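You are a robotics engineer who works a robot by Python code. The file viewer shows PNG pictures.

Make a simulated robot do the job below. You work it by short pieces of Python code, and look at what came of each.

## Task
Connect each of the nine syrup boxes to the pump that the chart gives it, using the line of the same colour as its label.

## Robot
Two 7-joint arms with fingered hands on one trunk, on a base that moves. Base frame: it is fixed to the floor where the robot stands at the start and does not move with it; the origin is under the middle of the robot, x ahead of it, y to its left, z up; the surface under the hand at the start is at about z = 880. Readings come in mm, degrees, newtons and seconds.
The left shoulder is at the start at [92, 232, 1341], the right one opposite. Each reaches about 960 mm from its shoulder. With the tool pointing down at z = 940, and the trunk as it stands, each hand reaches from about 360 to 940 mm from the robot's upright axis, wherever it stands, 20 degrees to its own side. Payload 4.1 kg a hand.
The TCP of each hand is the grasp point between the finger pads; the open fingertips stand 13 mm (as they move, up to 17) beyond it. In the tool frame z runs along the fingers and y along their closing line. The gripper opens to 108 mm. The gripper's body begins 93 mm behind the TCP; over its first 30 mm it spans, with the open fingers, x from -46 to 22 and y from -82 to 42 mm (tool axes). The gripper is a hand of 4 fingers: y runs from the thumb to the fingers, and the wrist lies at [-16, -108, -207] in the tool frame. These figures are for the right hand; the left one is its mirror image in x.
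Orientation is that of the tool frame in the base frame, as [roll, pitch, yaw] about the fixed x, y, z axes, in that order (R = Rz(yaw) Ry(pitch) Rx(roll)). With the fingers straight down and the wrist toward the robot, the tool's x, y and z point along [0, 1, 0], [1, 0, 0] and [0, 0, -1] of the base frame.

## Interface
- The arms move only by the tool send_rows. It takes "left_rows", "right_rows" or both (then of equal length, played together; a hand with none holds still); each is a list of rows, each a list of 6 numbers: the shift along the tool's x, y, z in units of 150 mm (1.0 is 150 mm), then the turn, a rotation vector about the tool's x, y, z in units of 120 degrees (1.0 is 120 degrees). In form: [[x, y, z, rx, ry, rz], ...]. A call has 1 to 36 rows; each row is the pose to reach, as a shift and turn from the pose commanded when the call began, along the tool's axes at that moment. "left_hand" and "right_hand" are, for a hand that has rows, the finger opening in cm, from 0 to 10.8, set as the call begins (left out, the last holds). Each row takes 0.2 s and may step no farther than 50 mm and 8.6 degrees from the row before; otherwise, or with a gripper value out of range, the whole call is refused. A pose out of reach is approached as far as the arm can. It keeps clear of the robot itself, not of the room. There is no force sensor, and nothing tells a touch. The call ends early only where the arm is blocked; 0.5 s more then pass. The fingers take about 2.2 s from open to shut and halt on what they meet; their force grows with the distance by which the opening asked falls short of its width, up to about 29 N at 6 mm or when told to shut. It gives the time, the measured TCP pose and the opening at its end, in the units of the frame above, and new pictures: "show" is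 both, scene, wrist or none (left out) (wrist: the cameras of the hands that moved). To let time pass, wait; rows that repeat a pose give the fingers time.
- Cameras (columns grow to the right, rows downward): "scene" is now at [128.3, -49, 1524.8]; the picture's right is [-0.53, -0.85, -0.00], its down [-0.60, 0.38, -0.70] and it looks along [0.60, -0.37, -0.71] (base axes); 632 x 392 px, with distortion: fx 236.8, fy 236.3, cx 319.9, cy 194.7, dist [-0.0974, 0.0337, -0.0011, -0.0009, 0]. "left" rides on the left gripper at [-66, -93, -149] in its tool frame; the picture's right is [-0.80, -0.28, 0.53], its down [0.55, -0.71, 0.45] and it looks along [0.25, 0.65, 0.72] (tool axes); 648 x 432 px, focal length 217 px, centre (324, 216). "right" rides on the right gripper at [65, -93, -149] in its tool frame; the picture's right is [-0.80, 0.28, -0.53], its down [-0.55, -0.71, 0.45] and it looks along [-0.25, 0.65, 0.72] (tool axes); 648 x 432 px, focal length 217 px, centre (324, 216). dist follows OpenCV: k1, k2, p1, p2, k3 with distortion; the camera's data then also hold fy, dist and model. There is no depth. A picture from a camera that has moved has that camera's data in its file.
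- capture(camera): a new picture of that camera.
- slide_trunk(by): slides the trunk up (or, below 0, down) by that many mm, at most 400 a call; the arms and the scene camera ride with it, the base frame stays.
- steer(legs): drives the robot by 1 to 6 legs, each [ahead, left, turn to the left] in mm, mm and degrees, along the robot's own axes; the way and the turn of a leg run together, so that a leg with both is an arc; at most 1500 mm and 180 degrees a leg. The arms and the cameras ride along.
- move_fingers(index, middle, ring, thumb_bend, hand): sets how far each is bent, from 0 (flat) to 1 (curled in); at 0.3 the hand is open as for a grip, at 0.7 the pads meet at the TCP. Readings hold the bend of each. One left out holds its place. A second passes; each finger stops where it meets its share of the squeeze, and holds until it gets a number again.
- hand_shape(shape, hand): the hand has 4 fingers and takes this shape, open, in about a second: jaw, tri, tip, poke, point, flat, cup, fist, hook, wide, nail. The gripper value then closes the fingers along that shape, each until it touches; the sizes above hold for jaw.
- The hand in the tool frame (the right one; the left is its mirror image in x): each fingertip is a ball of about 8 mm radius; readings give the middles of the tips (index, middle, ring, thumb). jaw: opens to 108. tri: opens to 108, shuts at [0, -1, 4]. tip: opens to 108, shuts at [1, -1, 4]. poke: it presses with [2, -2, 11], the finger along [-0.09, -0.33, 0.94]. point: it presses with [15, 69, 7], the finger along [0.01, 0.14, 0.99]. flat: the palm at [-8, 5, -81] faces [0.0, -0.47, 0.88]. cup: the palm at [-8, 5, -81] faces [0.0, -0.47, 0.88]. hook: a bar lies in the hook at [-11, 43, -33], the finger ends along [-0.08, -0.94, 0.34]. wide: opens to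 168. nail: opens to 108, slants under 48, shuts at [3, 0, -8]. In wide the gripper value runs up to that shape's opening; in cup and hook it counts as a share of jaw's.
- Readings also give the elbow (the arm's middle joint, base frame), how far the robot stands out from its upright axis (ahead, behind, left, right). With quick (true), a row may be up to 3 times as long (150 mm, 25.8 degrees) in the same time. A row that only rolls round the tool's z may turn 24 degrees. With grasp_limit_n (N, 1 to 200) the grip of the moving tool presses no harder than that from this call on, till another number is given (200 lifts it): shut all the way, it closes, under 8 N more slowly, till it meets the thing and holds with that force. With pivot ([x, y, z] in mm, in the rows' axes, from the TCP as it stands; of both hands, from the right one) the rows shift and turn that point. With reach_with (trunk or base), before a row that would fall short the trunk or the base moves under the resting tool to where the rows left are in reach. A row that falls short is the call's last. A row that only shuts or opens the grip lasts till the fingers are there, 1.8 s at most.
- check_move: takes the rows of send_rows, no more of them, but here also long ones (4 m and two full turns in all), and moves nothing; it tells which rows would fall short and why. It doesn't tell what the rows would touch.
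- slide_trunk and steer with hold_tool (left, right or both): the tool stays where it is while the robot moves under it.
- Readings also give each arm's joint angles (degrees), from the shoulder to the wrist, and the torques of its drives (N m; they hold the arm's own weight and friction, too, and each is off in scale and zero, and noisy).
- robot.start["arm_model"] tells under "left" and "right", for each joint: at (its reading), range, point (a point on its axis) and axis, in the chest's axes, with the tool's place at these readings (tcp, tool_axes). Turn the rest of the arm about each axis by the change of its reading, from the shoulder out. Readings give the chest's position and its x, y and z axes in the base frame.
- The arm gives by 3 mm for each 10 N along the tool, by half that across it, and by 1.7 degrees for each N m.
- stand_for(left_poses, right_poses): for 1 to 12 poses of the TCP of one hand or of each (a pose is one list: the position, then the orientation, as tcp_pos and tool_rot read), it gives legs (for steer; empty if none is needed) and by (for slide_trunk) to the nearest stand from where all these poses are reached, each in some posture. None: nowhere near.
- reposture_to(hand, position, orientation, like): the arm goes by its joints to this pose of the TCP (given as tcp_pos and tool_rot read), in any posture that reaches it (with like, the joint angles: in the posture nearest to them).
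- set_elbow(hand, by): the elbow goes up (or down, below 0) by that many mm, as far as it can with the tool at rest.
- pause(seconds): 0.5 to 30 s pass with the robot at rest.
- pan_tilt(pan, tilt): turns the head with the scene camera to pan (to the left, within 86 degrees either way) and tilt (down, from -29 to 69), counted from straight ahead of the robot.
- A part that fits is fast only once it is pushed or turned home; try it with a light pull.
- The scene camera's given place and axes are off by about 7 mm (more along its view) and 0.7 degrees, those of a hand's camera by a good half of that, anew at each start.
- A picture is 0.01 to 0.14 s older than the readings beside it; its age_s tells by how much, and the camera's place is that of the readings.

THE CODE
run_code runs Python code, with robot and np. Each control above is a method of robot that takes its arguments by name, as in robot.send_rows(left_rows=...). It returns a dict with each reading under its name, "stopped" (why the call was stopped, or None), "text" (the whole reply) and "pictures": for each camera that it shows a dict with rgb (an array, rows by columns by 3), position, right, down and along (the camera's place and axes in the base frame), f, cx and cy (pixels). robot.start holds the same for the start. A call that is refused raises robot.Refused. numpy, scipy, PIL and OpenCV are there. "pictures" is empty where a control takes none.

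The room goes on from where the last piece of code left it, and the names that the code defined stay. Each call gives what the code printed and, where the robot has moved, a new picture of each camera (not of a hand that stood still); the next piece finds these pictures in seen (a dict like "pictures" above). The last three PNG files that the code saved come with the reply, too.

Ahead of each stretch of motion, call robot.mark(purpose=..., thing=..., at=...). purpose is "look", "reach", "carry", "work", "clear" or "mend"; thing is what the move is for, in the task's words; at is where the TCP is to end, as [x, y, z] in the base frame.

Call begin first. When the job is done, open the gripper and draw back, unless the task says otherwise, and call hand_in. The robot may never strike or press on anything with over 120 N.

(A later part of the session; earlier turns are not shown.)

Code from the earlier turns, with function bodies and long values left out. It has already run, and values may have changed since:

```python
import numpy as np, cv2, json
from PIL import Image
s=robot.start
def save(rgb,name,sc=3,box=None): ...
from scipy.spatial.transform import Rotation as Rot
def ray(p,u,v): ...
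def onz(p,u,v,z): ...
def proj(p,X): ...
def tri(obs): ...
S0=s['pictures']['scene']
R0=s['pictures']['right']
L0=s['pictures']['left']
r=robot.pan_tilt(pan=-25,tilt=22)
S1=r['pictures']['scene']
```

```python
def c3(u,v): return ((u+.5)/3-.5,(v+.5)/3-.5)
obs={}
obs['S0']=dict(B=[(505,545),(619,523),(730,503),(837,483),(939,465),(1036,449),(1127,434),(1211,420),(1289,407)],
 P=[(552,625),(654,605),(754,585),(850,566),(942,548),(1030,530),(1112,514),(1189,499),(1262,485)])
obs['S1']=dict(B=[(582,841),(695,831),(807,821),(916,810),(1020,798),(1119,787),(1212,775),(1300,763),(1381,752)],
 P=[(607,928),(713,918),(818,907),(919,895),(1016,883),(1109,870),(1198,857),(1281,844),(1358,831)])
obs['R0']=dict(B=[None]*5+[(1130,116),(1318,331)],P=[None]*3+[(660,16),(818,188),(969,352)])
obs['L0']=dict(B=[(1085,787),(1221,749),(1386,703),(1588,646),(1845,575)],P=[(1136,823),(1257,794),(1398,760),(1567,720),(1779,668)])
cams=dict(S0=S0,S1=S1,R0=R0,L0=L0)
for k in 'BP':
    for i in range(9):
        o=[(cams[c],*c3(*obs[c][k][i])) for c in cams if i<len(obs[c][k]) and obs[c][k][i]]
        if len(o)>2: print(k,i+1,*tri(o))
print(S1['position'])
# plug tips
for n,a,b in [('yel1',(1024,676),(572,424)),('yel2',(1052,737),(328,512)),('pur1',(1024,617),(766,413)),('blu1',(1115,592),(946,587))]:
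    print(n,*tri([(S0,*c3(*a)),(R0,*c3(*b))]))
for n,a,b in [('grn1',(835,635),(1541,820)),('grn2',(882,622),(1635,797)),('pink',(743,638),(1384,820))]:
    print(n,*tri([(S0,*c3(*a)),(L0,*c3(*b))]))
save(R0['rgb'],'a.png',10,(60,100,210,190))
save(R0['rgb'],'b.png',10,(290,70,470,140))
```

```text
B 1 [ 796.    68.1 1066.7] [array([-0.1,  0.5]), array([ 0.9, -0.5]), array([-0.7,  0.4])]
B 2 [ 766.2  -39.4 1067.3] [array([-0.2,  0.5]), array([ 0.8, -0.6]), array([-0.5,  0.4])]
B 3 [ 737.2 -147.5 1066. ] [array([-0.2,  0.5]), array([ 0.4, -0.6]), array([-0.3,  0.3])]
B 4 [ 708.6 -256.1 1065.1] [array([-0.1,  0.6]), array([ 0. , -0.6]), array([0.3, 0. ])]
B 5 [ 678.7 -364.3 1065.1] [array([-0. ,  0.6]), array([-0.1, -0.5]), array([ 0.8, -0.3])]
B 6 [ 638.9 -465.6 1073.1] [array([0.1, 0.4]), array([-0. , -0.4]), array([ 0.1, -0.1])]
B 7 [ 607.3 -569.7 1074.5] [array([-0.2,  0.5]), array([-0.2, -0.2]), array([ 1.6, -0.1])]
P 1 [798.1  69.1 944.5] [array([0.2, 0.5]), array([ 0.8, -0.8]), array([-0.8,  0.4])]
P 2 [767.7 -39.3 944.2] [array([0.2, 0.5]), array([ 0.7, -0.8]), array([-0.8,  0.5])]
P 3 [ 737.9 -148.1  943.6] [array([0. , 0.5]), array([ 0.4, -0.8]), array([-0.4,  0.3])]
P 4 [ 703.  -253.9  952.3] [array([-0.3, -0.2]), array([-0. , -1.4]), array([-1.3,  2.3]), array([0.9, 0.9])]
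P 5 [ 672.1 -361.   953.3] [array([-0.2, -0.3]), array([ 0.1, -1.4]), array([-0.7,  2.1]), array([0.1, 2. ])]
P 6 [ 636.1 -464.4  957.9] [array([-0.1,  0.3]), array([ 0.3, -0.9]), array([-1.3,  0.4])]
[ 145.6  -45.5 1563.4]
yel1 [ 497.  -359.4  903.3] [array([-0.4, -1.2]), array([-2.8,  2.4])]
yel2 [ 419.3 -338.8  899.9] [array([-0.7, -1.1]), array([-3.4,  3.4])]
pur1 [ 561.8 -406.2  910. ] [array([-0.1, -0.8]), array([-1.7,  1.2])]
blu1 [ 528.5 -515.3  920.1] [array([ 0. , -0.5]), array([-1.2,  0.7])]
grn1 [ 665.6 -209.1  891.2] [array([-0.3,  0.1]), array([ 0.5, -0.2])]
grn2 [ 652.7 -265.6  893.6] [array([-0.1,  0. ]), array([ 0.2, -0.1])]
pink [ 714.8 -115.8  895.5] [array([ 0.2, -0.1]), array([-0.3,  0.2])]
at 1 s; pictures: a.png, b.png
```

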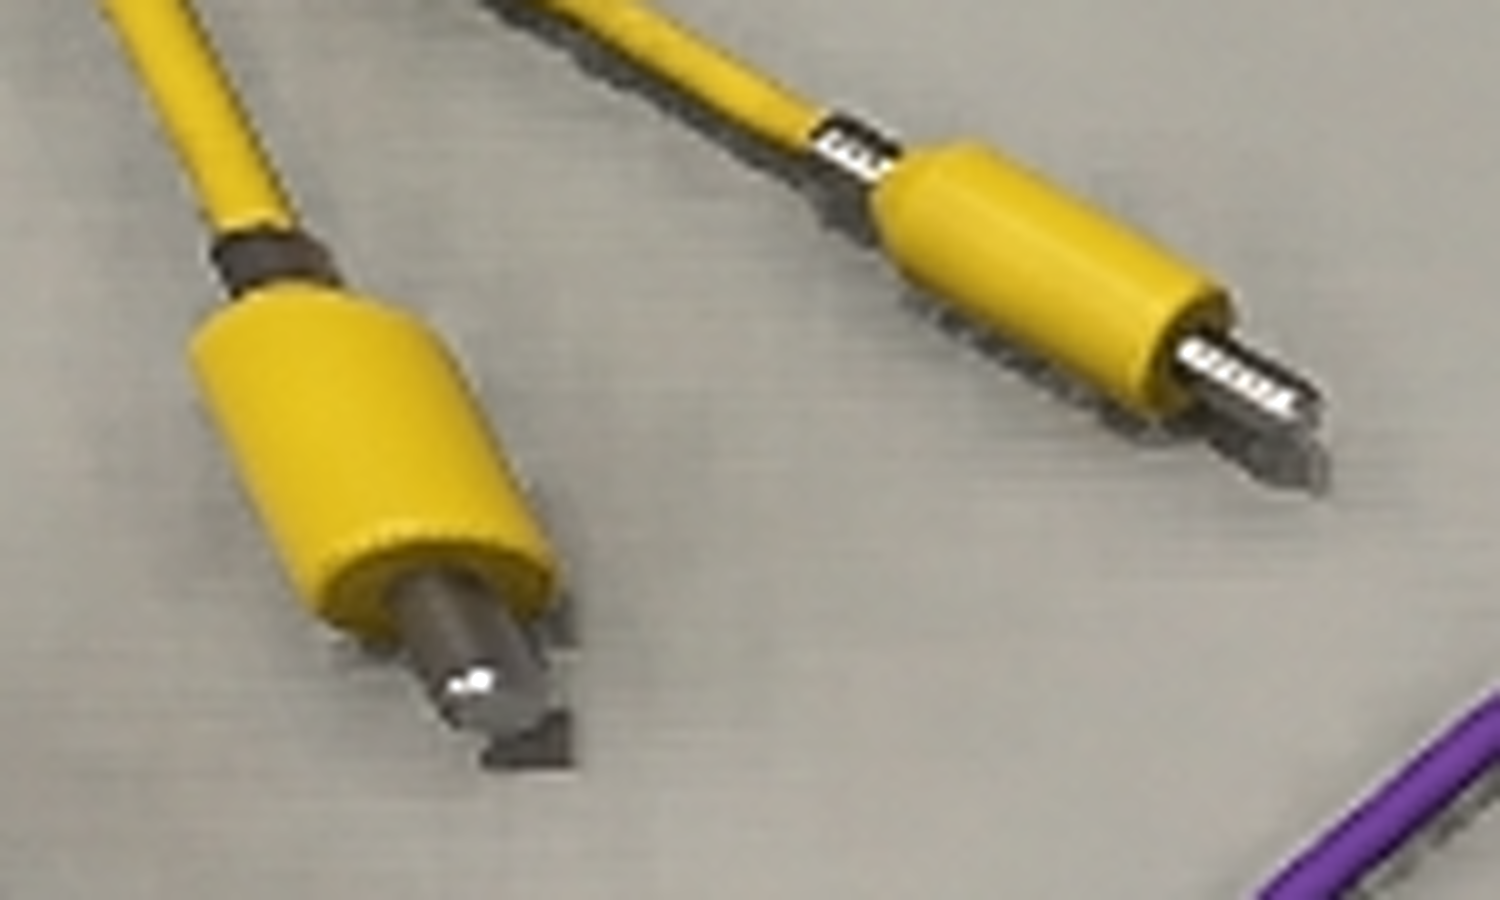

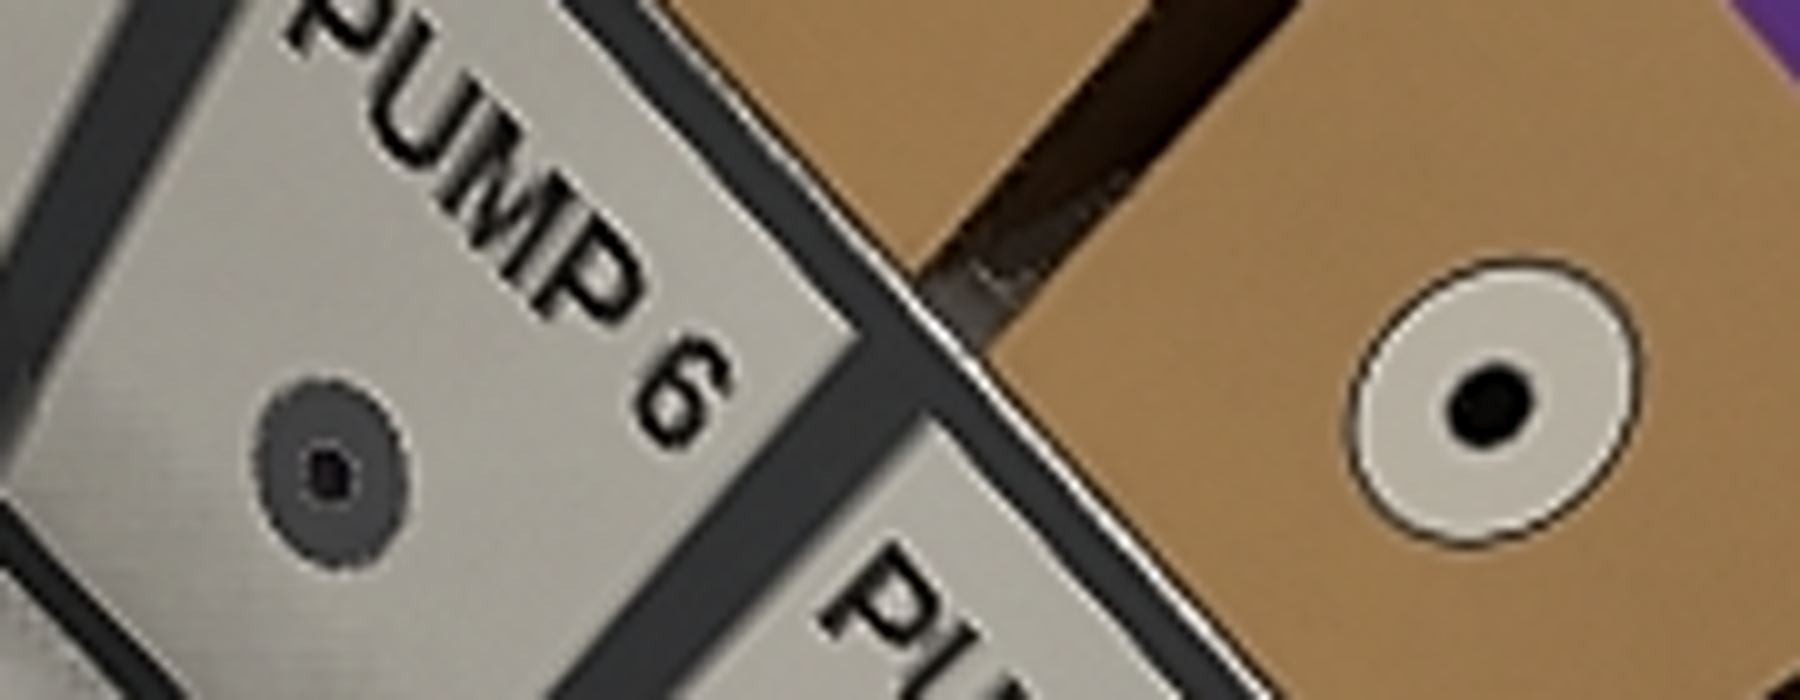

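```python
from scipy.optimize import least_squares
def corr(p,e):
    M=np.stack([p['right'],p['down'],p['along']],1)
    U,_,Vt=np.linalg.svd(M); M=U@Vt
    M2=M@Rot.from_rotvec(np.radians(e[3:6])).as_matrix()
    q=dict(p); q['position']=np.array(p['position'])+M@e[:3]; q['right'],q['down'],q['along']=M2.T
    return q
def rackpt(k,i,g):
    a=np.radians(g[2]); n=np.array([np.cos(a),np.sin(a),0]); l=np.array([-np.sin(a),np.cos(a),0])
    return np.array([g[0],g[1],0])-l*g[3]*(i-5)+(np.array([0,0,g[4]]) if k=='P' else np.array([0,0,g[5]])+n*g[6])
kind=dict(S0=0,S1=0,R0=1,L0=2)
ptobs=[]  # free points on table (pin tips)
for a,b in [((1024,676),(572,424)),((1052,737),(328,512)),((1024,617),(766,413)),((1115,592),(946,587))]:
    ptobs.append([('S0',c3(*a)),('R0',c3(*b))])
for a,b in [((835,635),(1541,820)),((882,622),(1635,797)),((743,638),(1384,820)),((516,697),(1113,897))]:
    ptobs.append([('S0',c3(*a)),('L0',c3(*b))])
def res(x):
    g=x[:7];E=x[7:25].reshape(3,6);zt=x[25];P=x[26:].reshape(-1,2)
    r=[];cc={c:corr(cams[c],E[kind[c]]) for c in cams}
    for c in obs:
        for k in 'BP':
            for i,o in enumerate(obs[c][k]):
                if o: r+=list((proj(cc[c],rackpt(k,i+1,g))-c3(*o))/.4)
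    for j,po in enumerate(ptobs):
        for c,uv in po: r+=list((proj(cc[c],[*P[j],zt])-uv)/1.)
    r+=list((E/np.array([[5,5,8,.5,.5,.5],[3,3,4,.3,.3,.3],[3,3,4,.3,.3,.3]])).ravel())
    return np.array(r)
x0=np.r_[675,-362,-15,112,945,1066,0,np.zeros(18),890,np.array([onz(S0,*po[0][1],890)[:2] for po in ptobs]).ravel()]
f=least_squares(res,x0);x=f.x
print(x[:7],x[7:25].reshape(3,6),x[25],np.sqrt(np.mean(f.fun**2)))
C=np.linalg.inv(f.jac.T@f.jac);print(np.sqrt(np.diag(C))[:26])
G=x[:7].copy();E=x[7:25].reshape(3,6).copy()
Rc=corr(R0,E[1]);zt=x[25]
def c10(u,v,o): return (o[0]+(u+.5)/10-.5,o[1]+(v+.5)/10-.5)
pts=[onz(Rc,*c10(*q,(60,100)),zt) for q in [(820,135),(885,172),(925,205),(1185,352),(1322,420)]]
print([np.linalg.norm(p-pts[-1]) for p in pts])
o,d1=ray(Rc,*c10(1090,205,(60,100)));o,d2=ray(Rc,*c10(1020,330,(60,100)))
print('dia',np.arccos(d1@d2)*np.linalg.norm(pts[3]-o))
```

```text
[ 676.8 -356.9  -15.2  111.   949.4 1067.     1.7] [[-2.5  5.9  7.3  0.4 -0.3 -0.2]
 [-1.4  1.6  1.2 -0.  -0.3 -0.2]
 [ 1.6  0.4 -1.7 -0.3 -0.6  0.1]] 897.5524834125558 0.6102042635864798
[3.7 2.4 0.1 0.6 3.8 3.2 0.6 2.6 2.2 1.1 0.2 0.1 0.1 2.3 2.5 3.  0.2 0.2 0.2 2.  2.3 2.5 0.2 0.2 0.2 4.2]
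[np.float64(54.10932621317025), np.float64(47.509001356532764), np.float64(42.58528776485977), np.float64(14.82614850467311), np.float64(0.0)]
dia 15.917664911324723
at 1 s; pictures: none, as the robot has not moved
```

```python
AM=s['arm_model']
def fk(h,q,pts=False):
    m=AM[h];R=np.eye(3);t=np.zeros(3);P=[];A=[]
    for i in range(7):
        a=np.array(m['axis'][i]);a/=np.linalg.norm(a);p=np.array(m['point'][i])
        P.append(R@p+t);A.append(R@a)
        Ri=Rot.from_rotvec(a*np.radians(q[i]-m['at'][i])).as_matrix()
        t=t+R@(p-Ri@p);R=R@Ri
    p=R@np.array(m['tcp'])+t;Rt=R@np.array(m['tool_axes']).T
    return (p,Rt,np.array(P),np.array(A)) if pts else (p,Rt)
def ik(h,p,R,q0,it=80):
    q=np.array(q0,float);rg=np.array(AM[h]['range']);mid=rg.mean(1);half=(rg[:,1]-rg[:,0])/2
    for k in range(it):
        pp,RR,P,A=fk(h,q,True)
        e=np.r_[(p-pp)/300,Rot.from_matrix(R@RR.T).as_rotvec()]
        J=np.vstack([np.cross(A,pp-P).T/300,A.T])
        Ji=J.T@np.linalg.inv(J@J.T+1e-3*np.eye(6))
        n=np.linalg.norm(e)
        dq=Ji@(e*min(1,.3/max(n,1e-9)))
        if k<it-10: dq+=(np.eye(7)-np.linalg.pinv(J)@J)@(-.15*((q-mid)/half)**3)
        q=np.clip(q+np.degrees(dq),rg[:,0]+2,rg[:,1]-2)
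    return q,n*300,np.min(np.minimum(q-rg[:,0],rg[:,1]-q))
def Rz(a): return Rot.from_euler('z',a,degrees=True).as_matrix()
def gripR(h,yaw,t,mode='A'):
    # plug axis heading yaw; t = forward tilt of fingers
    t=np.radians(t);z=np.array([np.sin(t),0,-np.cos(t)])
    y=np.array([0,-1.,0])*(1 if h=='right' else -1)*(1 if mode=='A' else -1)
    return Rz(yaw)@np.stack([np.cross(y,z),y,z],1)
qs={'right':s['right_joint angles'],'left':s['right_joint angles']}
print(s['left_joint angles'],fk('left',s['right_joint angles'],True)[:2])
for mode,t in(('A',30),('B',50)):
  for v in (-555,-444,-222,0,111,222,333):
    out=[]
    for u,z in((660,895),(730,950),(730,1067)):
        q,e,m=ik('right',np.array([u,v,z-1318.]),gripR('right',0,t,mode),[10,50,0,90,40,-50,0])
        out.append(f"{np.round(q).astype(int)} e{e:.0f} m{m:.0f}")
    print(mode,v,*out)
save(S0['rgb'],'a.png',10,(225,195,365,315))
save(S0['rgb'],'b.png',10,(335,185,505,300))
```

```text
[94.4, 34.0, -45.6, 99.9, 65.0, -111.2, 74.0] (array([ 406.6,  533. , -337.3]), array([[ 0.,  1.,  0.],
       [ 1., -0., -0.],
       [-0.,  0., -1.]]))
A -555 [ 24   7  25  79 -30 -67  83] e0 m30 [ 37   9  29  68 -34 -67  82] e0 m32 [ 46   9  35  76 -37 -78  70] e0 m32
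A -444 [ 21   2  13  86 -36 -75  93] e0 m25 [ 34   2  18  75 -39 -75  91] e0 m25 [ 44   0  26  83 -43 -85  77] e0 m23
A -222 [ 21  -9 -10  83 -47 -88 113] e0 m14 [ 34  -8  -3  73 -46 -89 110] e0 m15 [ 43 -12   4  81 -51 -97  97] e0 m11
A 0 [ 33 -20 -25  58 -47 -98 136] e0 m3 [ 48 -19 -18  47 -41 -97 135] e0 m4 [  54  -21  -11   57  -46 -106  123] e1 m2
A 111 [  52  -21  -46   36  -16 -101  157] e33 m2 [ 77 -20 -89  21  46 -91 164] e0 m3 [  72  -21  -31   33  -15 -107  145] e16 m2
A 222 [  79  -21 -126   18   85  -89  170] e238 m2 [  77  -21 -127    4   86  -87  151] e167 m2 [ 100  -19 -113   23   89  -95  166] e180 m4
A 333 [  82  -21 -123    9   87  -92  166] e277 m2 [  76  -21 -124    4   83  -94  138] e274 m2 [ 104  -13 -109   36   88 -100  164] e287 m8
B -555 [  19   44   11   66   91  -71 -133] e0 m39 [  33   46    8   54   89  -74 -132] e0 m40 [  33   54    5   67   94  -75 -117] e0 m40
B -444 [  12   45   -3   87   89  -55 -116] e0 m56 [  24   46   -5   79   89  -59 -113] e0 m56 [  27   55   -6   88   91  -60 -100] e0 m55
B -222 [ 26  53 -53 104  41 -20 -50] e0 m40 [ 37  53 -53  99  57 -24 -58] e0 m45 [ 41  58 -45 108  62 -35 -54] e0 m36
B 0 [ 31  27 -57  98  14 -36 -31] e0 m46 [ 42  27 -56  92  26 -36 -34] e0 m50 [ 51  34 -56 103  33 -46 -29] e0 m41
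B 111 [ 38  15 -64  87   5 -38 -21] e0 m38 [ 49  16 -63  81  17 -37 -24] e0 m39 [ 59  22 -62  93  26 -47 -20] e0 m45
B 222 [ 47   2 -71  70  -1 -36  -8] e0 m25 [ 57   3 -69  64  13 -33 -13] e0 m26 [ 67   9 -69  78  23 -44 -12] e0 m32
B 333 [ 58 -15 -79  43  -1 -27   6] e0 m8 [ 69 -18 -79  30  20 -20  -6] e0 m5 [ 77  -7 -75  53  27 -36  -7] e0 m16
at 1 s; pictures: a.png, b.png
```

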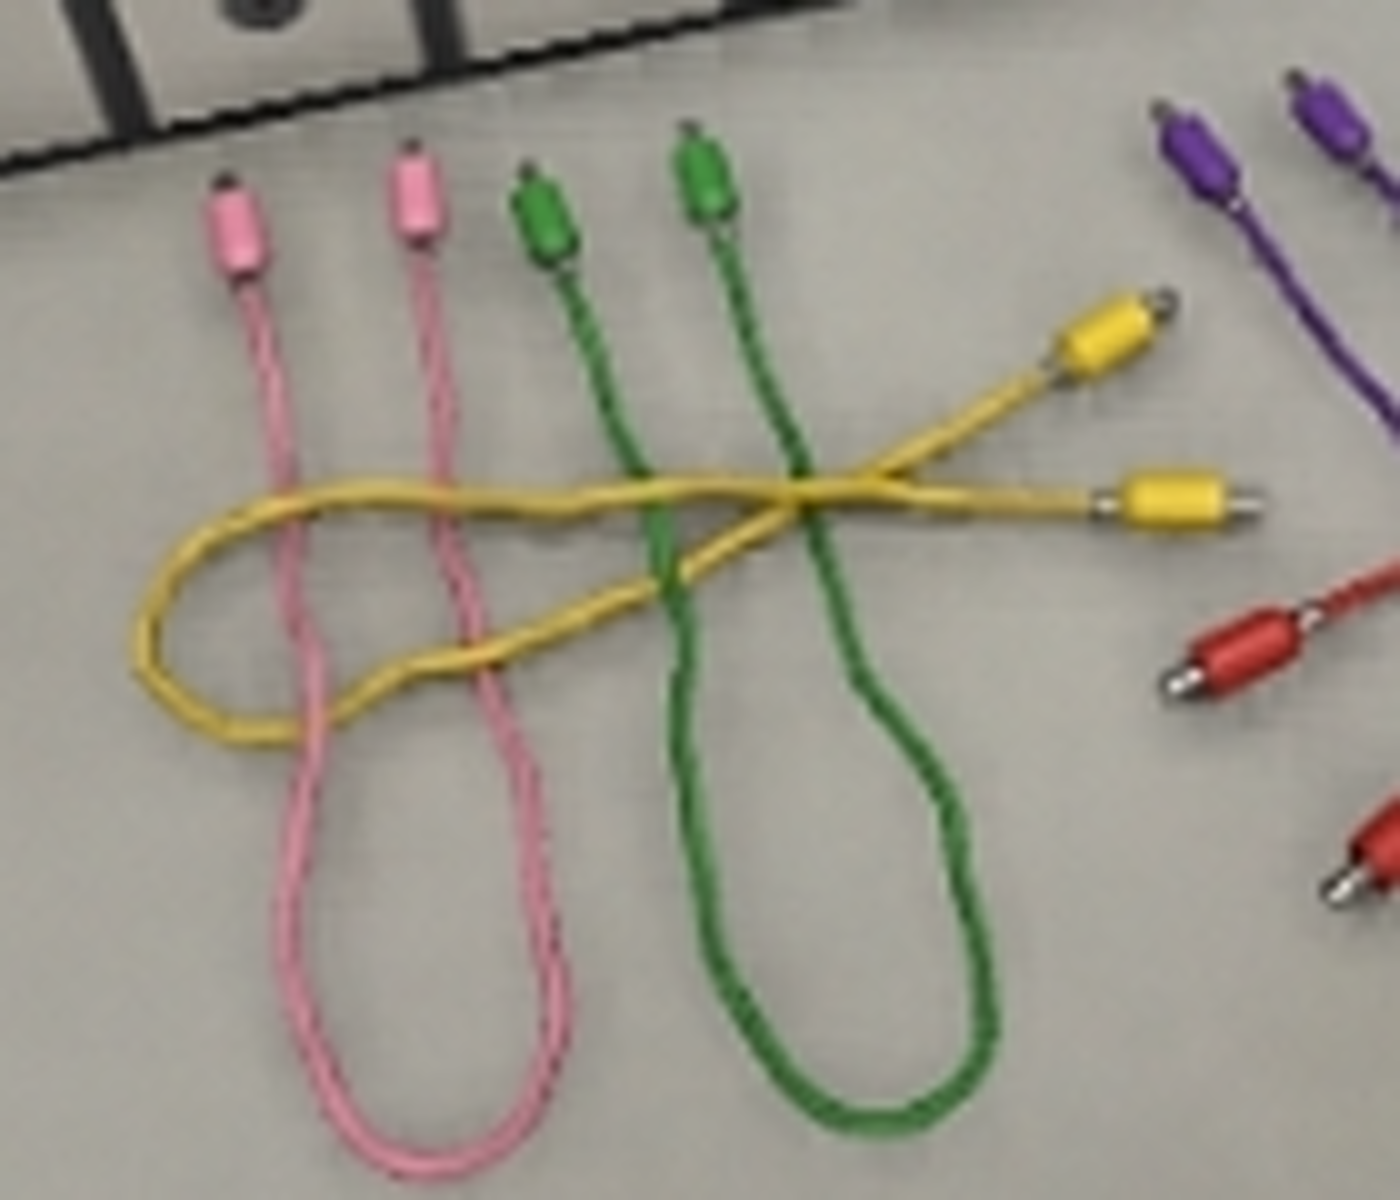

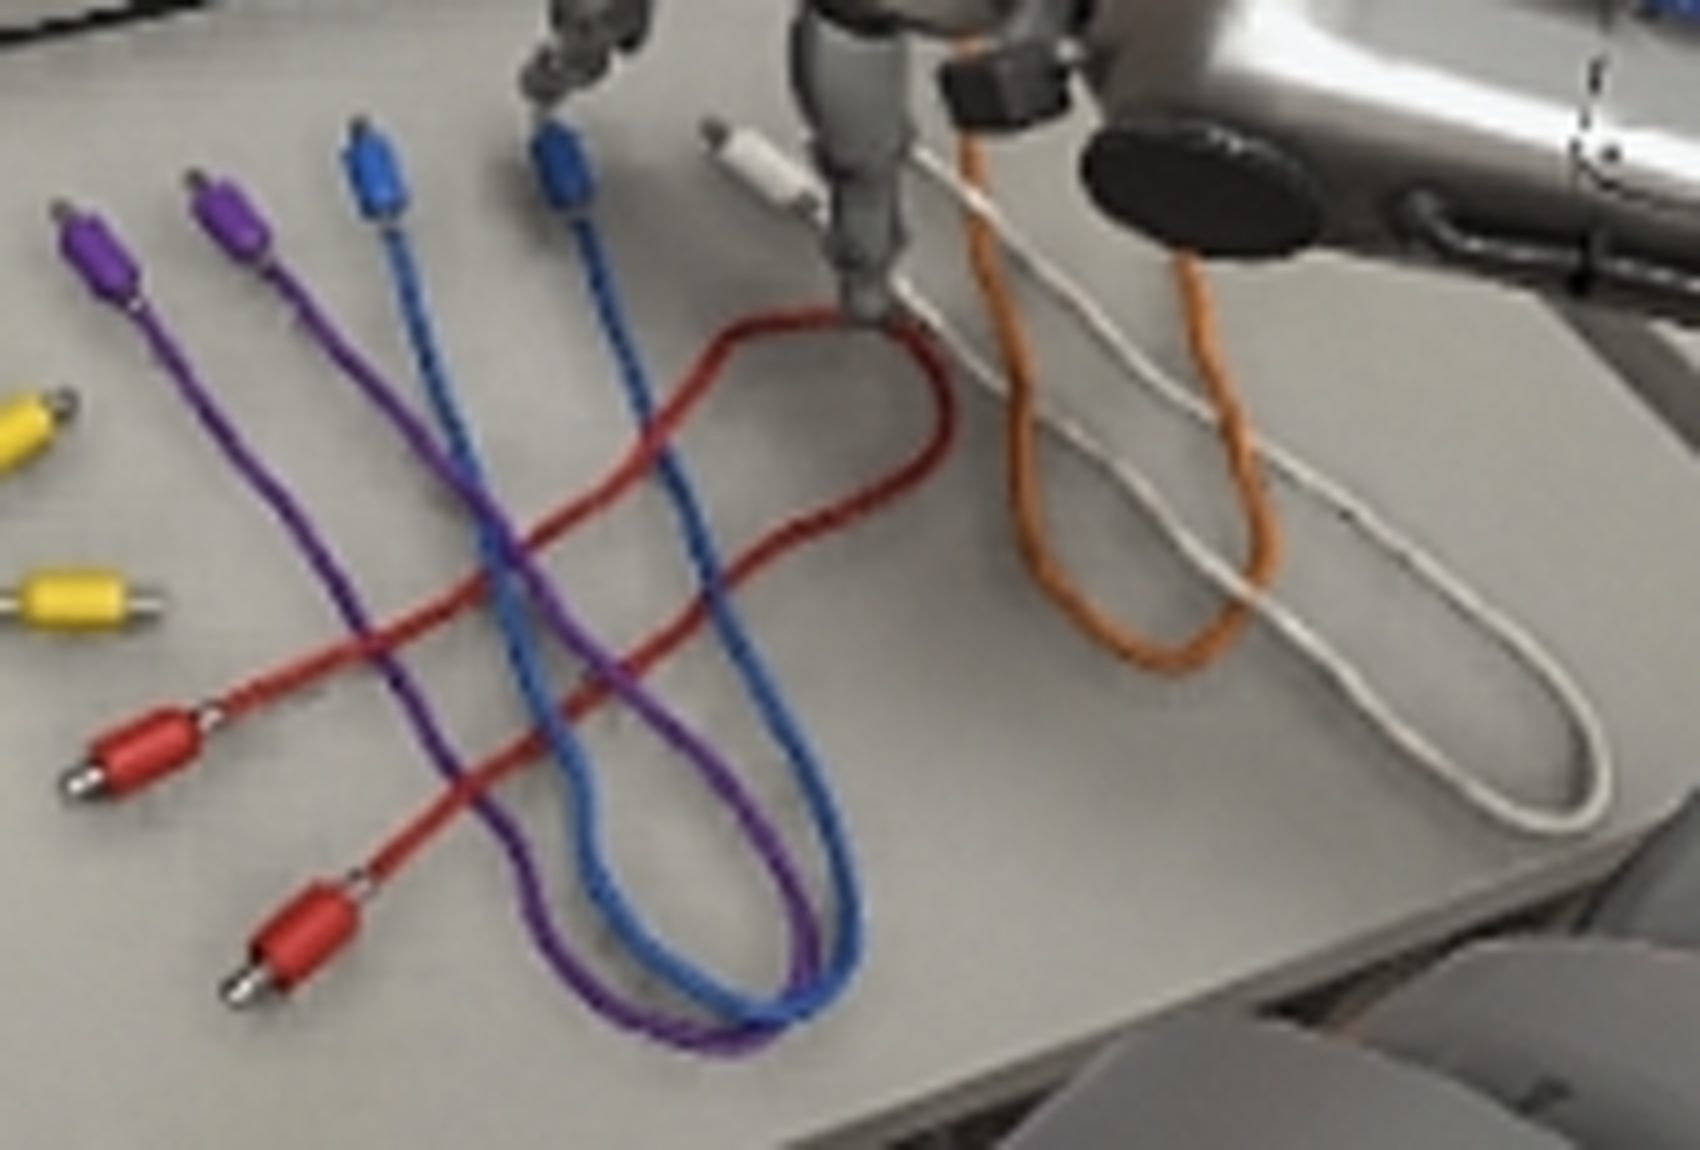

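```python
robot.mark(purpose='reach',thing='line plug',at=[412.9,-533.8,978.3])
r=robot.hand_shape(shape='tip',hand='right')
r=robot.hand_shape(shape='tip',hand='left')
print(r['text'])
p=robot.capture(camera='right');print(p.keys())
save(p['pictures']['right']['rgb'],'a.png',4,(220,90,480,380))
p=robot.capture(camera='scene')['pictures']['scene']
save(p['rgb'],'b.png',8,(400,260,560,380))
save(p['rgb'],'c.png',8,(120,100,260,220))
```

```text
time_s: 3.1
left_tcp_pos: [651.1, 9.1, 1398.7]
left_tool_rot: [-179.9, -0.1, 90.0]
left_opening: 100.7
left_shape: tip
left_bend: [0.31, 0.91, 0.92, 0.31]
left_fingertips: [[-1.6, 60.7, 2.7], [10.0, -4.2, -48.5], [27.3, -8.4, -55.2], [6.6, -61.4, 2.2]]
left_joint angles: [94.5, 34.0, -45.7, 99.8, 65.0, -111.3, 73.9]
left_joint torques: [31.87, 6.52, 8.15, 0.48, -1.94, 0.38, -0.38]
left_elbow: [460.1, 302.3, 1415.3]
right_tcp_pos: [411.8, -534.0, 978.1]
right_tool_rot: [-179.8, -0.1, 90.1]
right_opening: 103.5
right_shape: tip
right_bend: [0.32, 0.93, 0.95, 0.31]
right_fingertips: [[1.1, 56.5, 4.5], [-9.8, -3.4, -50.8], [-27.0, -7.1, -59.5], [-7.2, -61.0, 1.4]]
right_joint angles: [-33.7, 72.1, 10.9, 128.9, 47.2, -48.4, 32.5]
right_joint torques: [0.98, 11.81, 6.17, 3.78, -0.72, 0.66, 0.09]
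right_elbow: [-36.7, -599.0, 1227.2]
trunk travel left (down, up): [-825.0, 115.0]
robot x, y, heading: [-1.8, 0.6, -0.2]
stands out: [721.0, 289.0, 370.0, 680.0]
chest position: [3.6, -2.7, 1317.7]
chest axes: [[1.0, 0.0, -0.0029], [0.0, 1.0, 0.0019], [0.0029, -0.0019, 1.0]]
head pan, tilt: [-25.0, 21.9]
dict_keys(['stopped', 'text', 'taken', 'pictures'])
at 5 s; pictures: scene, right, left, a.png, b.png, c.png
```

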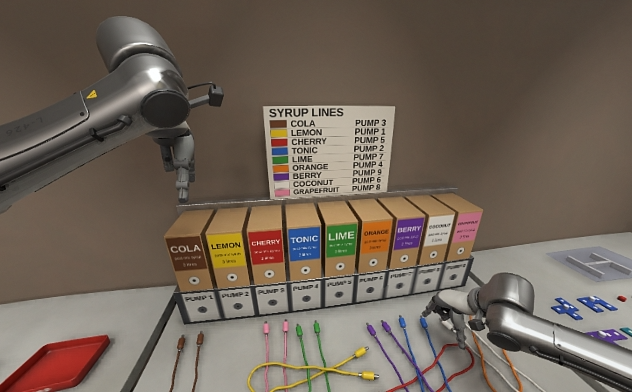

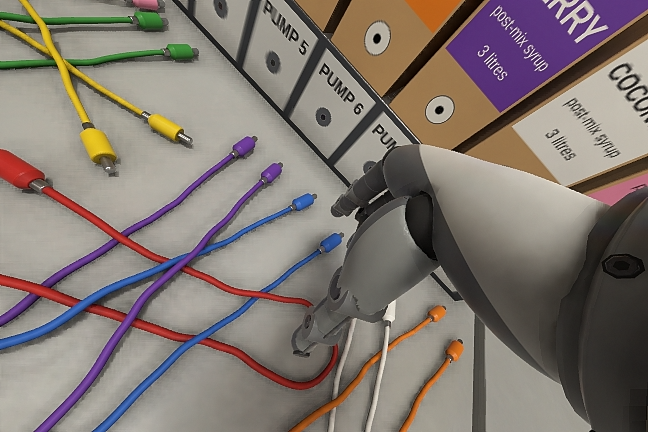

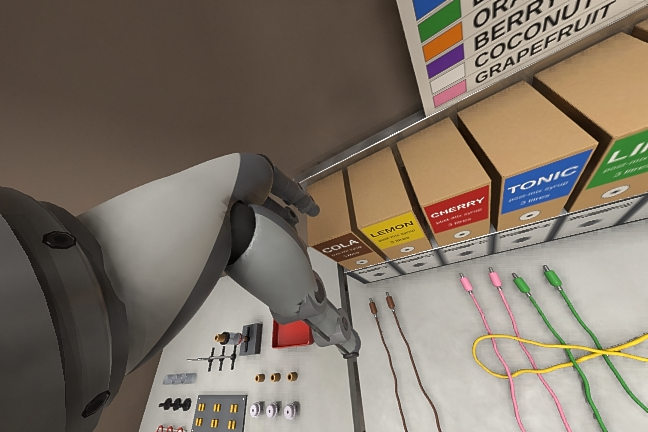

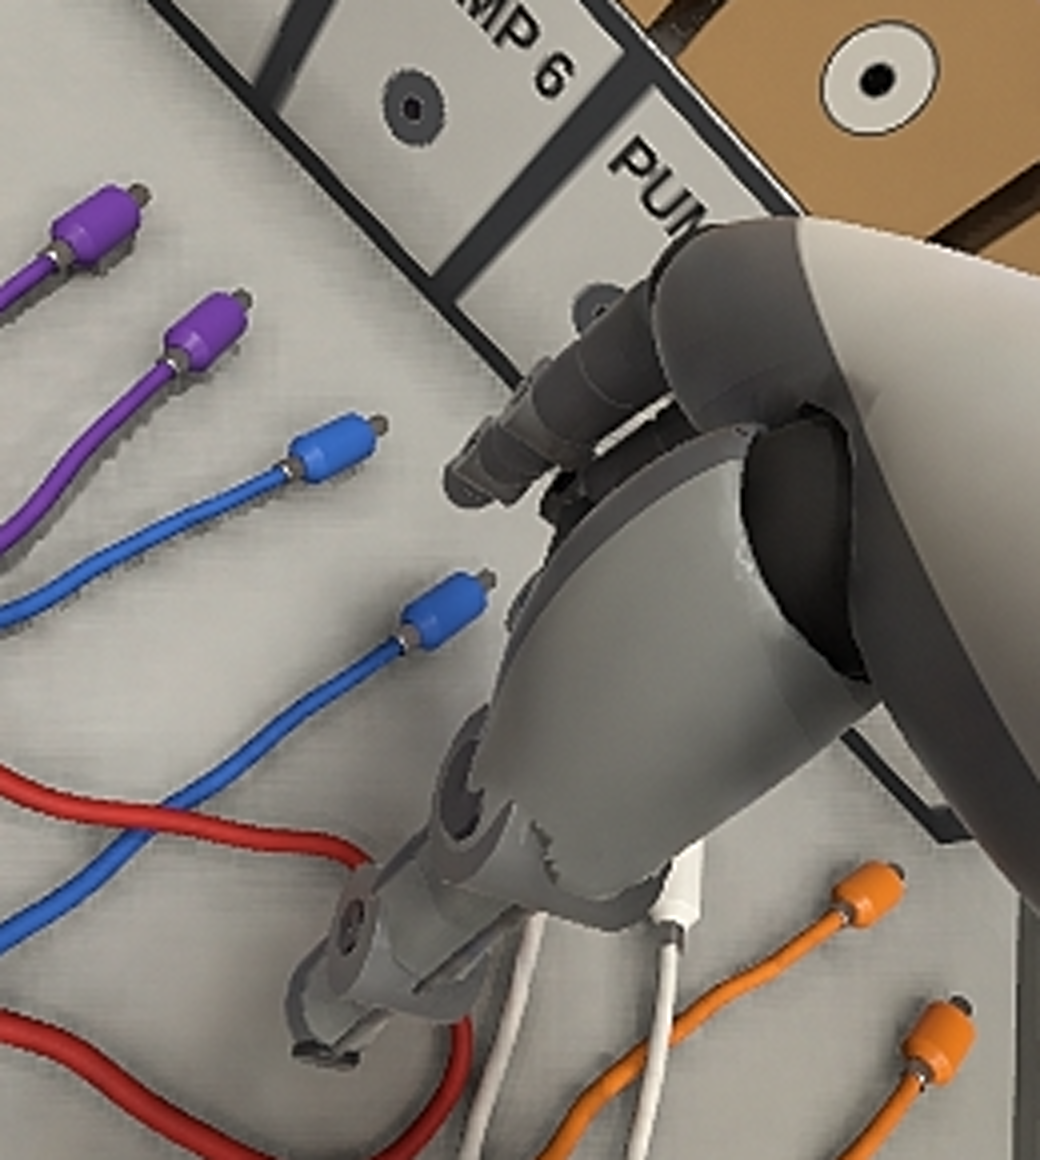

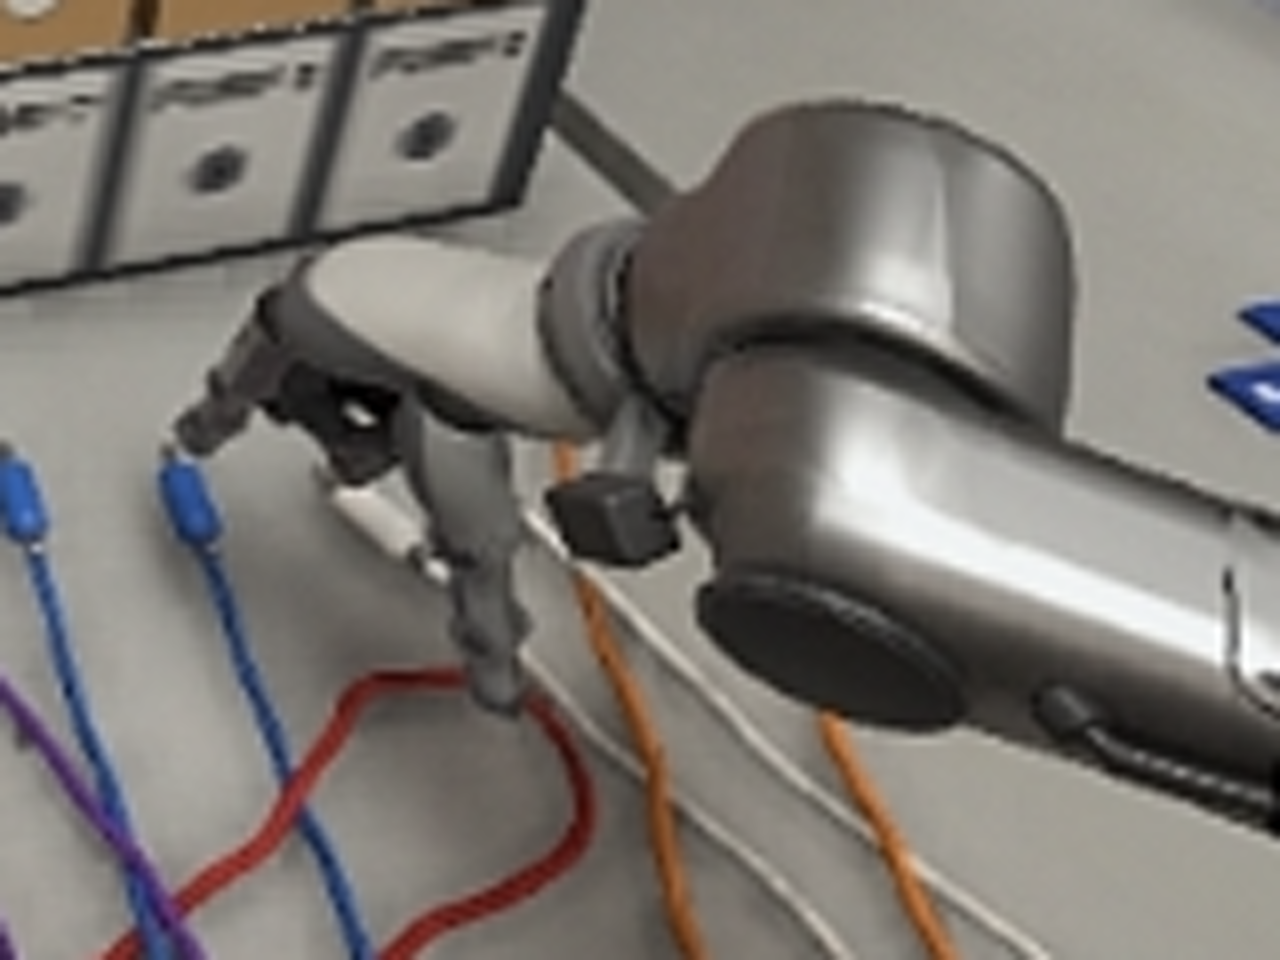

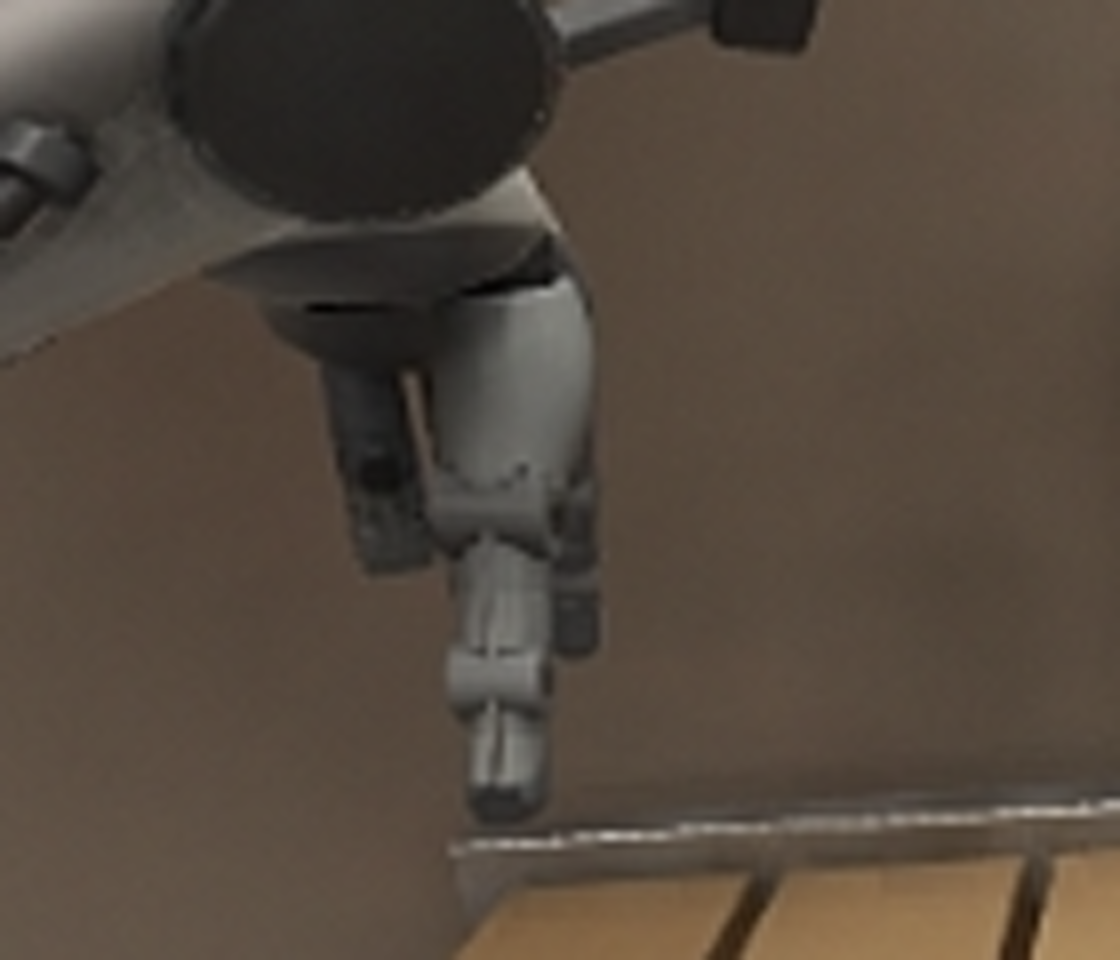

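```python
def Rx(a): return Rot.from_euler('x',a,degrees=True).as_matrix()
def gripR(h,yaw,t,roll=0):
    t=np.radians(t);z=np.array([np.sin(t),0,-np.cos(t)]);sg=(1 if h=='right' else -1)
    y=np.array([0,-1.,0])*sg
    return Rz(yaw)@Rx(sg*roll)@np.stack([np.cross(y,z),y,z],1)
for dz in (0,-120):
 for roll in (0,30,60,90):
  out=[]
  for v in (-444,-222,-111,0,111,222,333,444):
    q,e,m=ik('right',np.array([725,v,950-1318.-dz]),gripR('right',0,32,roll),[20,20,0,80,-20,-60,60])
    out.append(f"{v}:e{e:.0f}/m{m:.0f}")
  print(dz,roll,*out)
p=robot.capture(camera='scene')['pictures']['scene'];pc=corr(p,E[0])
Rl=Rot.from_euler('xyz',r['left_tool_rot'],degrees=True).as_matrix()
for tp in ([-1.6,60.7,11],[28,35,-12],[28,35,-20],[28,35,-30],[28,20,-20],[6.6,-61.4,10]):
    print(tp,(proj(pc,np.array(r['left_tcp_pos'])+Rl@tp)-[120,100]+.5)*8)
def RK(g=None):
    g=G if g is None else g
    return np.array([g[0],g[1],0]),Rz(g[2])
def W(u,v,z): o,R=RK();return o+R@np.array([u,v,z],float)
def U(X): o,R=RK();return (np.array(X,float)-o)@R
def topview(p,z,ur=(-520,20),vr=(620,-680),sc=1.4,name='a.png',grid=100):
    us=np.arange(ur[1],ur[0],-1/sc);vs=np.arange(vr[0],vr[1],-1/sc)
    VV,UU=np.meshgrid(vs,us);o,R=RK()
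    X=np.stack([UU,VV,np.full_like(UU,z)],-1).reshape(-1,3)@R.T+o
    uv=proj(p,X).reshape(*UU.shape,2).astype(np.float32)
    uv[((X-p['position'])@p['along']<=10).reshape(UU.shape)]=-5
    im=cv2.remap(p['rgb'],uv[...,0],uv[...,1],cv2.INTER_CUBIC)
    for u in np.arange(-1000,100,grid):
        y=int((ur[1]-u)*sc)
        cv2.putText(im,str(u),(2,y+4),0,.5,(0,0,0),1)
        for v in np.arange(-1000,1000,grid):
            x=int((vr[0]-v)*sc);cv2.drawMarker(im,(x,y),(0,0,0),0,7,1)
    for v in np.arange(-1000,1000,grid): cv2.putText(im,str(v),(int((vr[0]-v)*sc)-15,im.shape[0]-5),0,.5,(0,0,0),1)
    if name: Image.fromarray(im).save(name)
    return im
topview(corr(S0,E[0]),893);
```

```text
0 0 -444:e0/m26 -222:e0/m15 -111:e0/m9 0:e0/m4 111:e11/m2 222:e164/m2 333:e263/m2 444:e365/m2
0 30 -444:e0/m28 -222:e0/m17 -111:e0/m12 0:e0/m7 111:e0/m3 222:e25/m2 333:e188/m2 444:e346/m5
0 60 -444:e0/m21 -222:e0/m21 -111:e0/m21 0:e0/m14 111:e0/m8 222:e2/m2 333:e72/m2 444:e247/m2
0 90 -444:e0/m26 -222:e0/m37 -111:e0/m32 0:e0/m23 111:e0/m13 222:e0/m4 333:e39/m2 444:e203/m2
-120 0 -444:e0/m23 -222:e0/m11 -111:e0/m6 0:e1/m2 111:e19/m2 222:e185/m2 333:e316/m9 444:e384/m2
-120 30 -444:e0/m19 -222:e0/m10 -111:e0/m7 0:e0/m3 111:e3/m2 222:e15/m2 333:e104/m2 444:e275/m2
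-120 60 -444:e0/m4 -222:e0/m3 -111:e0/m7 0:e0/m12 111:e0/m7 222:e0/m2 333:e61/m2 444:e188/m2
-120 90 -444:e0/m28 -222:e0/m28 -111:e0/m24 0:e0/m20 111:e0/m13 222:e0/m5 333:e14/m2 444:e209/m2
[-1.6, 60.7, 11] [591.1 671.5]
[28, 35, -12] [447.4 632.2]
[28, 35, -20] [440.8 602.6]
[28, 35, -30] [432.5 565. ]
[28, 20, -20] [434.  618.3]
[6.6, -61.4, 10] [527.1 833.8]
at 7 s; pictures: a.png
```

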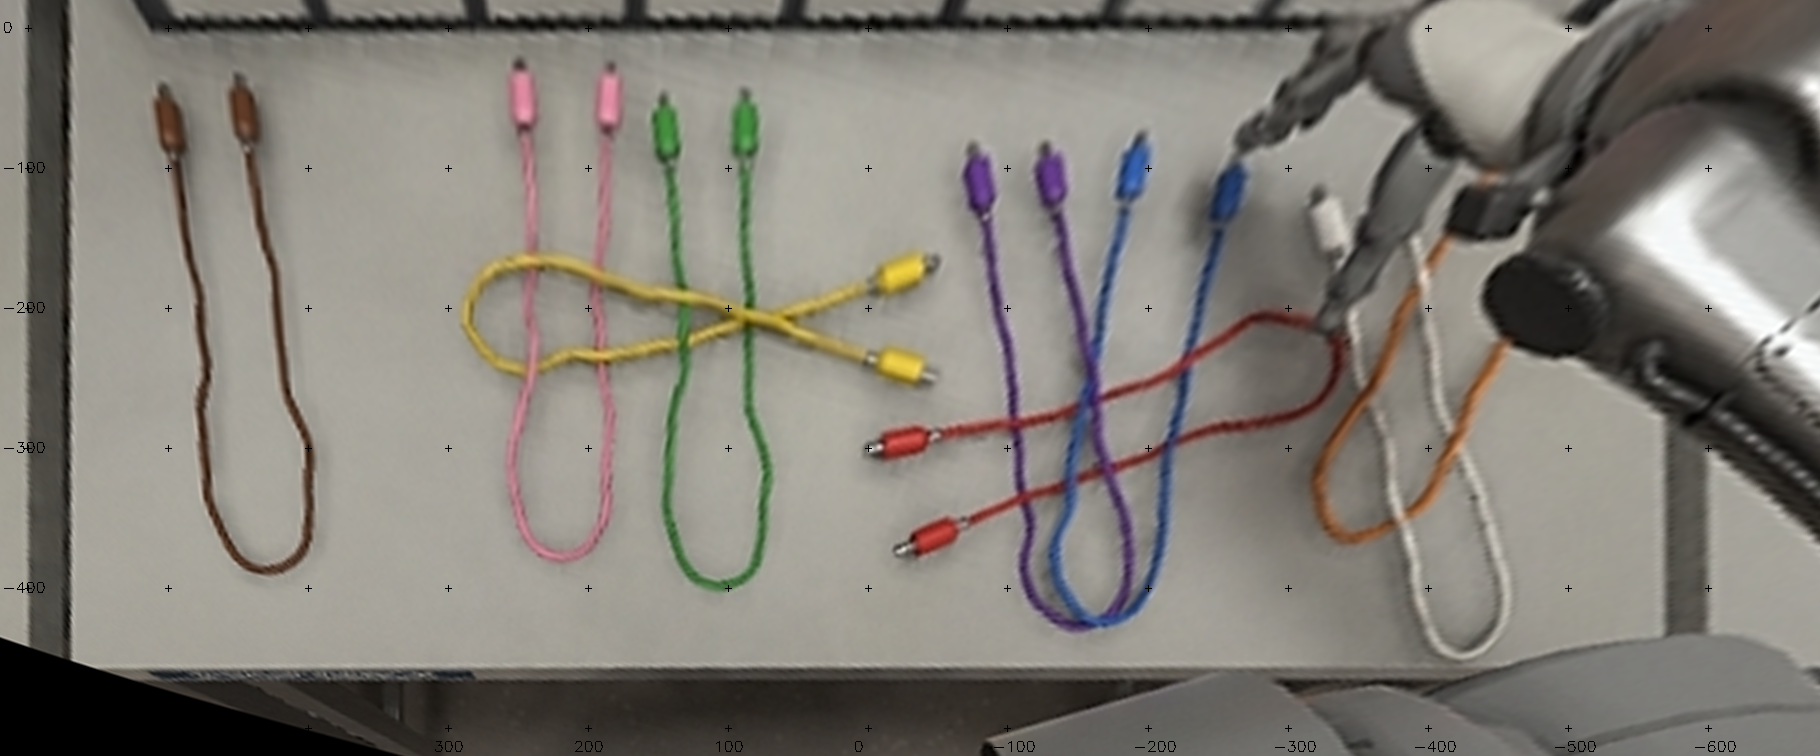

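```python
topview(corr(R0,E[1]),895,ur=(-420,20),vr=(200,-600),sc=2);
CH=np.array(s['chest position']);CA=np.array(s['chest axes']).T
def ikw(h,p,R,q0=None):
    if q0 is None: q0=[20,20,0,80,-20,-60,60]
    return ik(h,CA.T@(p-CH),CA.T@R,q0)
def t_(h,u,v,z,yaw,roll=0,t=35):
    q,e,m=ikw(h,W(u,v,z),gripR(h,G[2]+yaw,t,roll));return f"{np.round(q).astype(int)} e{e:.0f} m{m:.0f}"
for n,a in dict(Pl=(-52,247,897,0),Pr=(-52,185,897,0),Gl=(-72,145,897,3),Ur=(-110,-131,897,8),Or=(-120,-490,897,-25),Ru=(-295,-25,897,98),Rl=(-362,-48,897,113),back=(-300,0,897,180)).items(): print(n,t_('right',*a))
for i in (2,3,4,9):
    for roll in (0,30,60): print('P',i,roll,t_('right',-16,(5-i)*111,950,0,roll),'B',t_('right',-16,(5-i)*111,1067,0,roll))
for n,a in dict(Yu=(-240,-25,897,-105),Yl=(-175,-25,897,-72),Brl=(-65,499,897,8),Brr=(-62,447,897,8)).items(): print(n,t_('left',*a))
for i in (1,2,3):
    for roll in (0,30,60): print('P',i,roll,t_('left',-16,(5-i)*111,950,0,roll),'B',t_('left',-16,(5-i)*111,1067,0,roll))
```

```text
Pl [ 35 -18 -11  56 -55 -96 143] e0 m5
Pr [ 29 -16  -9  67 -57 -94 135] e0 m7
Gl [ 21 -14 -11  78 -57 -92 128] e0 m9
Ur [  3  -1   9 107 -39 -77  98] e0 m22
Or [ 27  12  63  76 -47 -61  91] e0 m35
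Ru [-28  48 -11 135  37 -41  49] e0 m9
Rl [-36  54  -4 137  62 -38  22] e0 m7
back [ 20  64 -37 110 111 -73 -34] e0 m34
P 2 0 [ 57 -20 -11  31 -44 -97 153] e0 m3 B [  61  -21   -3   45  -51 -107  139] e7 m2
P 2 30 [ 43 -20  -4  63 -35 -90 147] e0 m3 B [  51  -21    0   71  -36 -103  140] e3 m2
P 2 60 [ 33 -17  -2  81 -12 -81 148] e0 m6 B [ 43 -19   3  89 -14 -97 145] e0 m4
P 3 0 [ 40 -17  -5  59 -56 -97 135] e0 m6 B [  47  -20    1   68  -62 -104  121] e0 m3
P 3 30 [ 34 -16   0  80 -35 -93 133] e0 m7 B [  45  -21    9   86  -42 -103  123] e0 m2
P 3 60 [ 27 -12   4  94  -6 -88 137] e0 m11 B [  39  -17   12  101  -13 -103  132] e0 m6
P 4 0 [ 31 -13   0  76 -57 -93 122] e0 m10 B [  40  -16    6   84  -63 -100  107] e0 m7
P 4 30 [ 29 -13   9  92 -33 -93 120] e0 m10 B [  43  -18   20   97  -42 -103  107] e0 m5
P 4 60 [ 25  -7  13 102   1 -93 127] e0 m16 B [  43  -17   31  107  -15 -108  113] e0 m6
P 9 0 [ 26  20  49  77 -25 -63  73] e0 m43 B [ 37  22  54  85 -29 -75  60] e0 m40
P 9 30 [ 26  33  48  71   7 -83  78] e0 m32 B [ 36  36  53  76  -1 -97  73] e0 m18
P 9 60 [ 21  51  36  51  52 -84  88] e0 m31 B [ 17  60  31  64  63 -91 101] e0 m24
Yu [ 39  -2 -72  89  17 -51  74] e0 m21
Yl [ 33 -14 -68  74 -12 -63 102] e0 m9
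Brl [ 32  -8 -16  65 -43 -81 123] e0 m15
Brr [ 33 -11 -20  63 -44 -84 128] e0 m12
P 1 0 [ 40  -8 -20  63 -37 -82 120] e0 m15 B [ 47 -10 -14  72 -37 -93 108] e0 m13
P 1 30 [ 40  -5 -11  73  -8 -85 118] e0 m18 B [ 48  -7  -4  80 -11 -99 112] e0 m16
P 1 60 [ 40   4  -7  76  26 -83 122] e0 m27 B [ 46   4  -2  84  26 -98 126] e0 m17
P 2 0 [ 44 -15 -29  55 -36 -88 130] e0 m8 B [ 50 -16 -23  65 -37 -98 118] e0 m7
P 2 30 [ 41 -10 -21  70 -11 -87 129] e0 m13 B [  49  -12  -15   78  -12 -101  124] e0 m11
P 2 60 [ 39  -2 -16  78  20 -82 133] e0 m21 B [ 46  -2 -13  87  23 -96 138] e0 m19
P 3 0 [ 55 -21 -43  39 -23 -91 145] e3 m2 B [  59  -21  -34   52  -26 -102  133] e4 m2
P 3 30 [ 46 -17 -29  62 -11 -86 141] e0 m6 B [  53  -17  -24   70  -10 -100  137] e0 m6
P 3 60 [ 40 -10 -24  73  14 -78 142] e0 m13 B [ 48  -9 -22  83  18 -93 147] e0 m14
at 7 s; pictures: a.png
```

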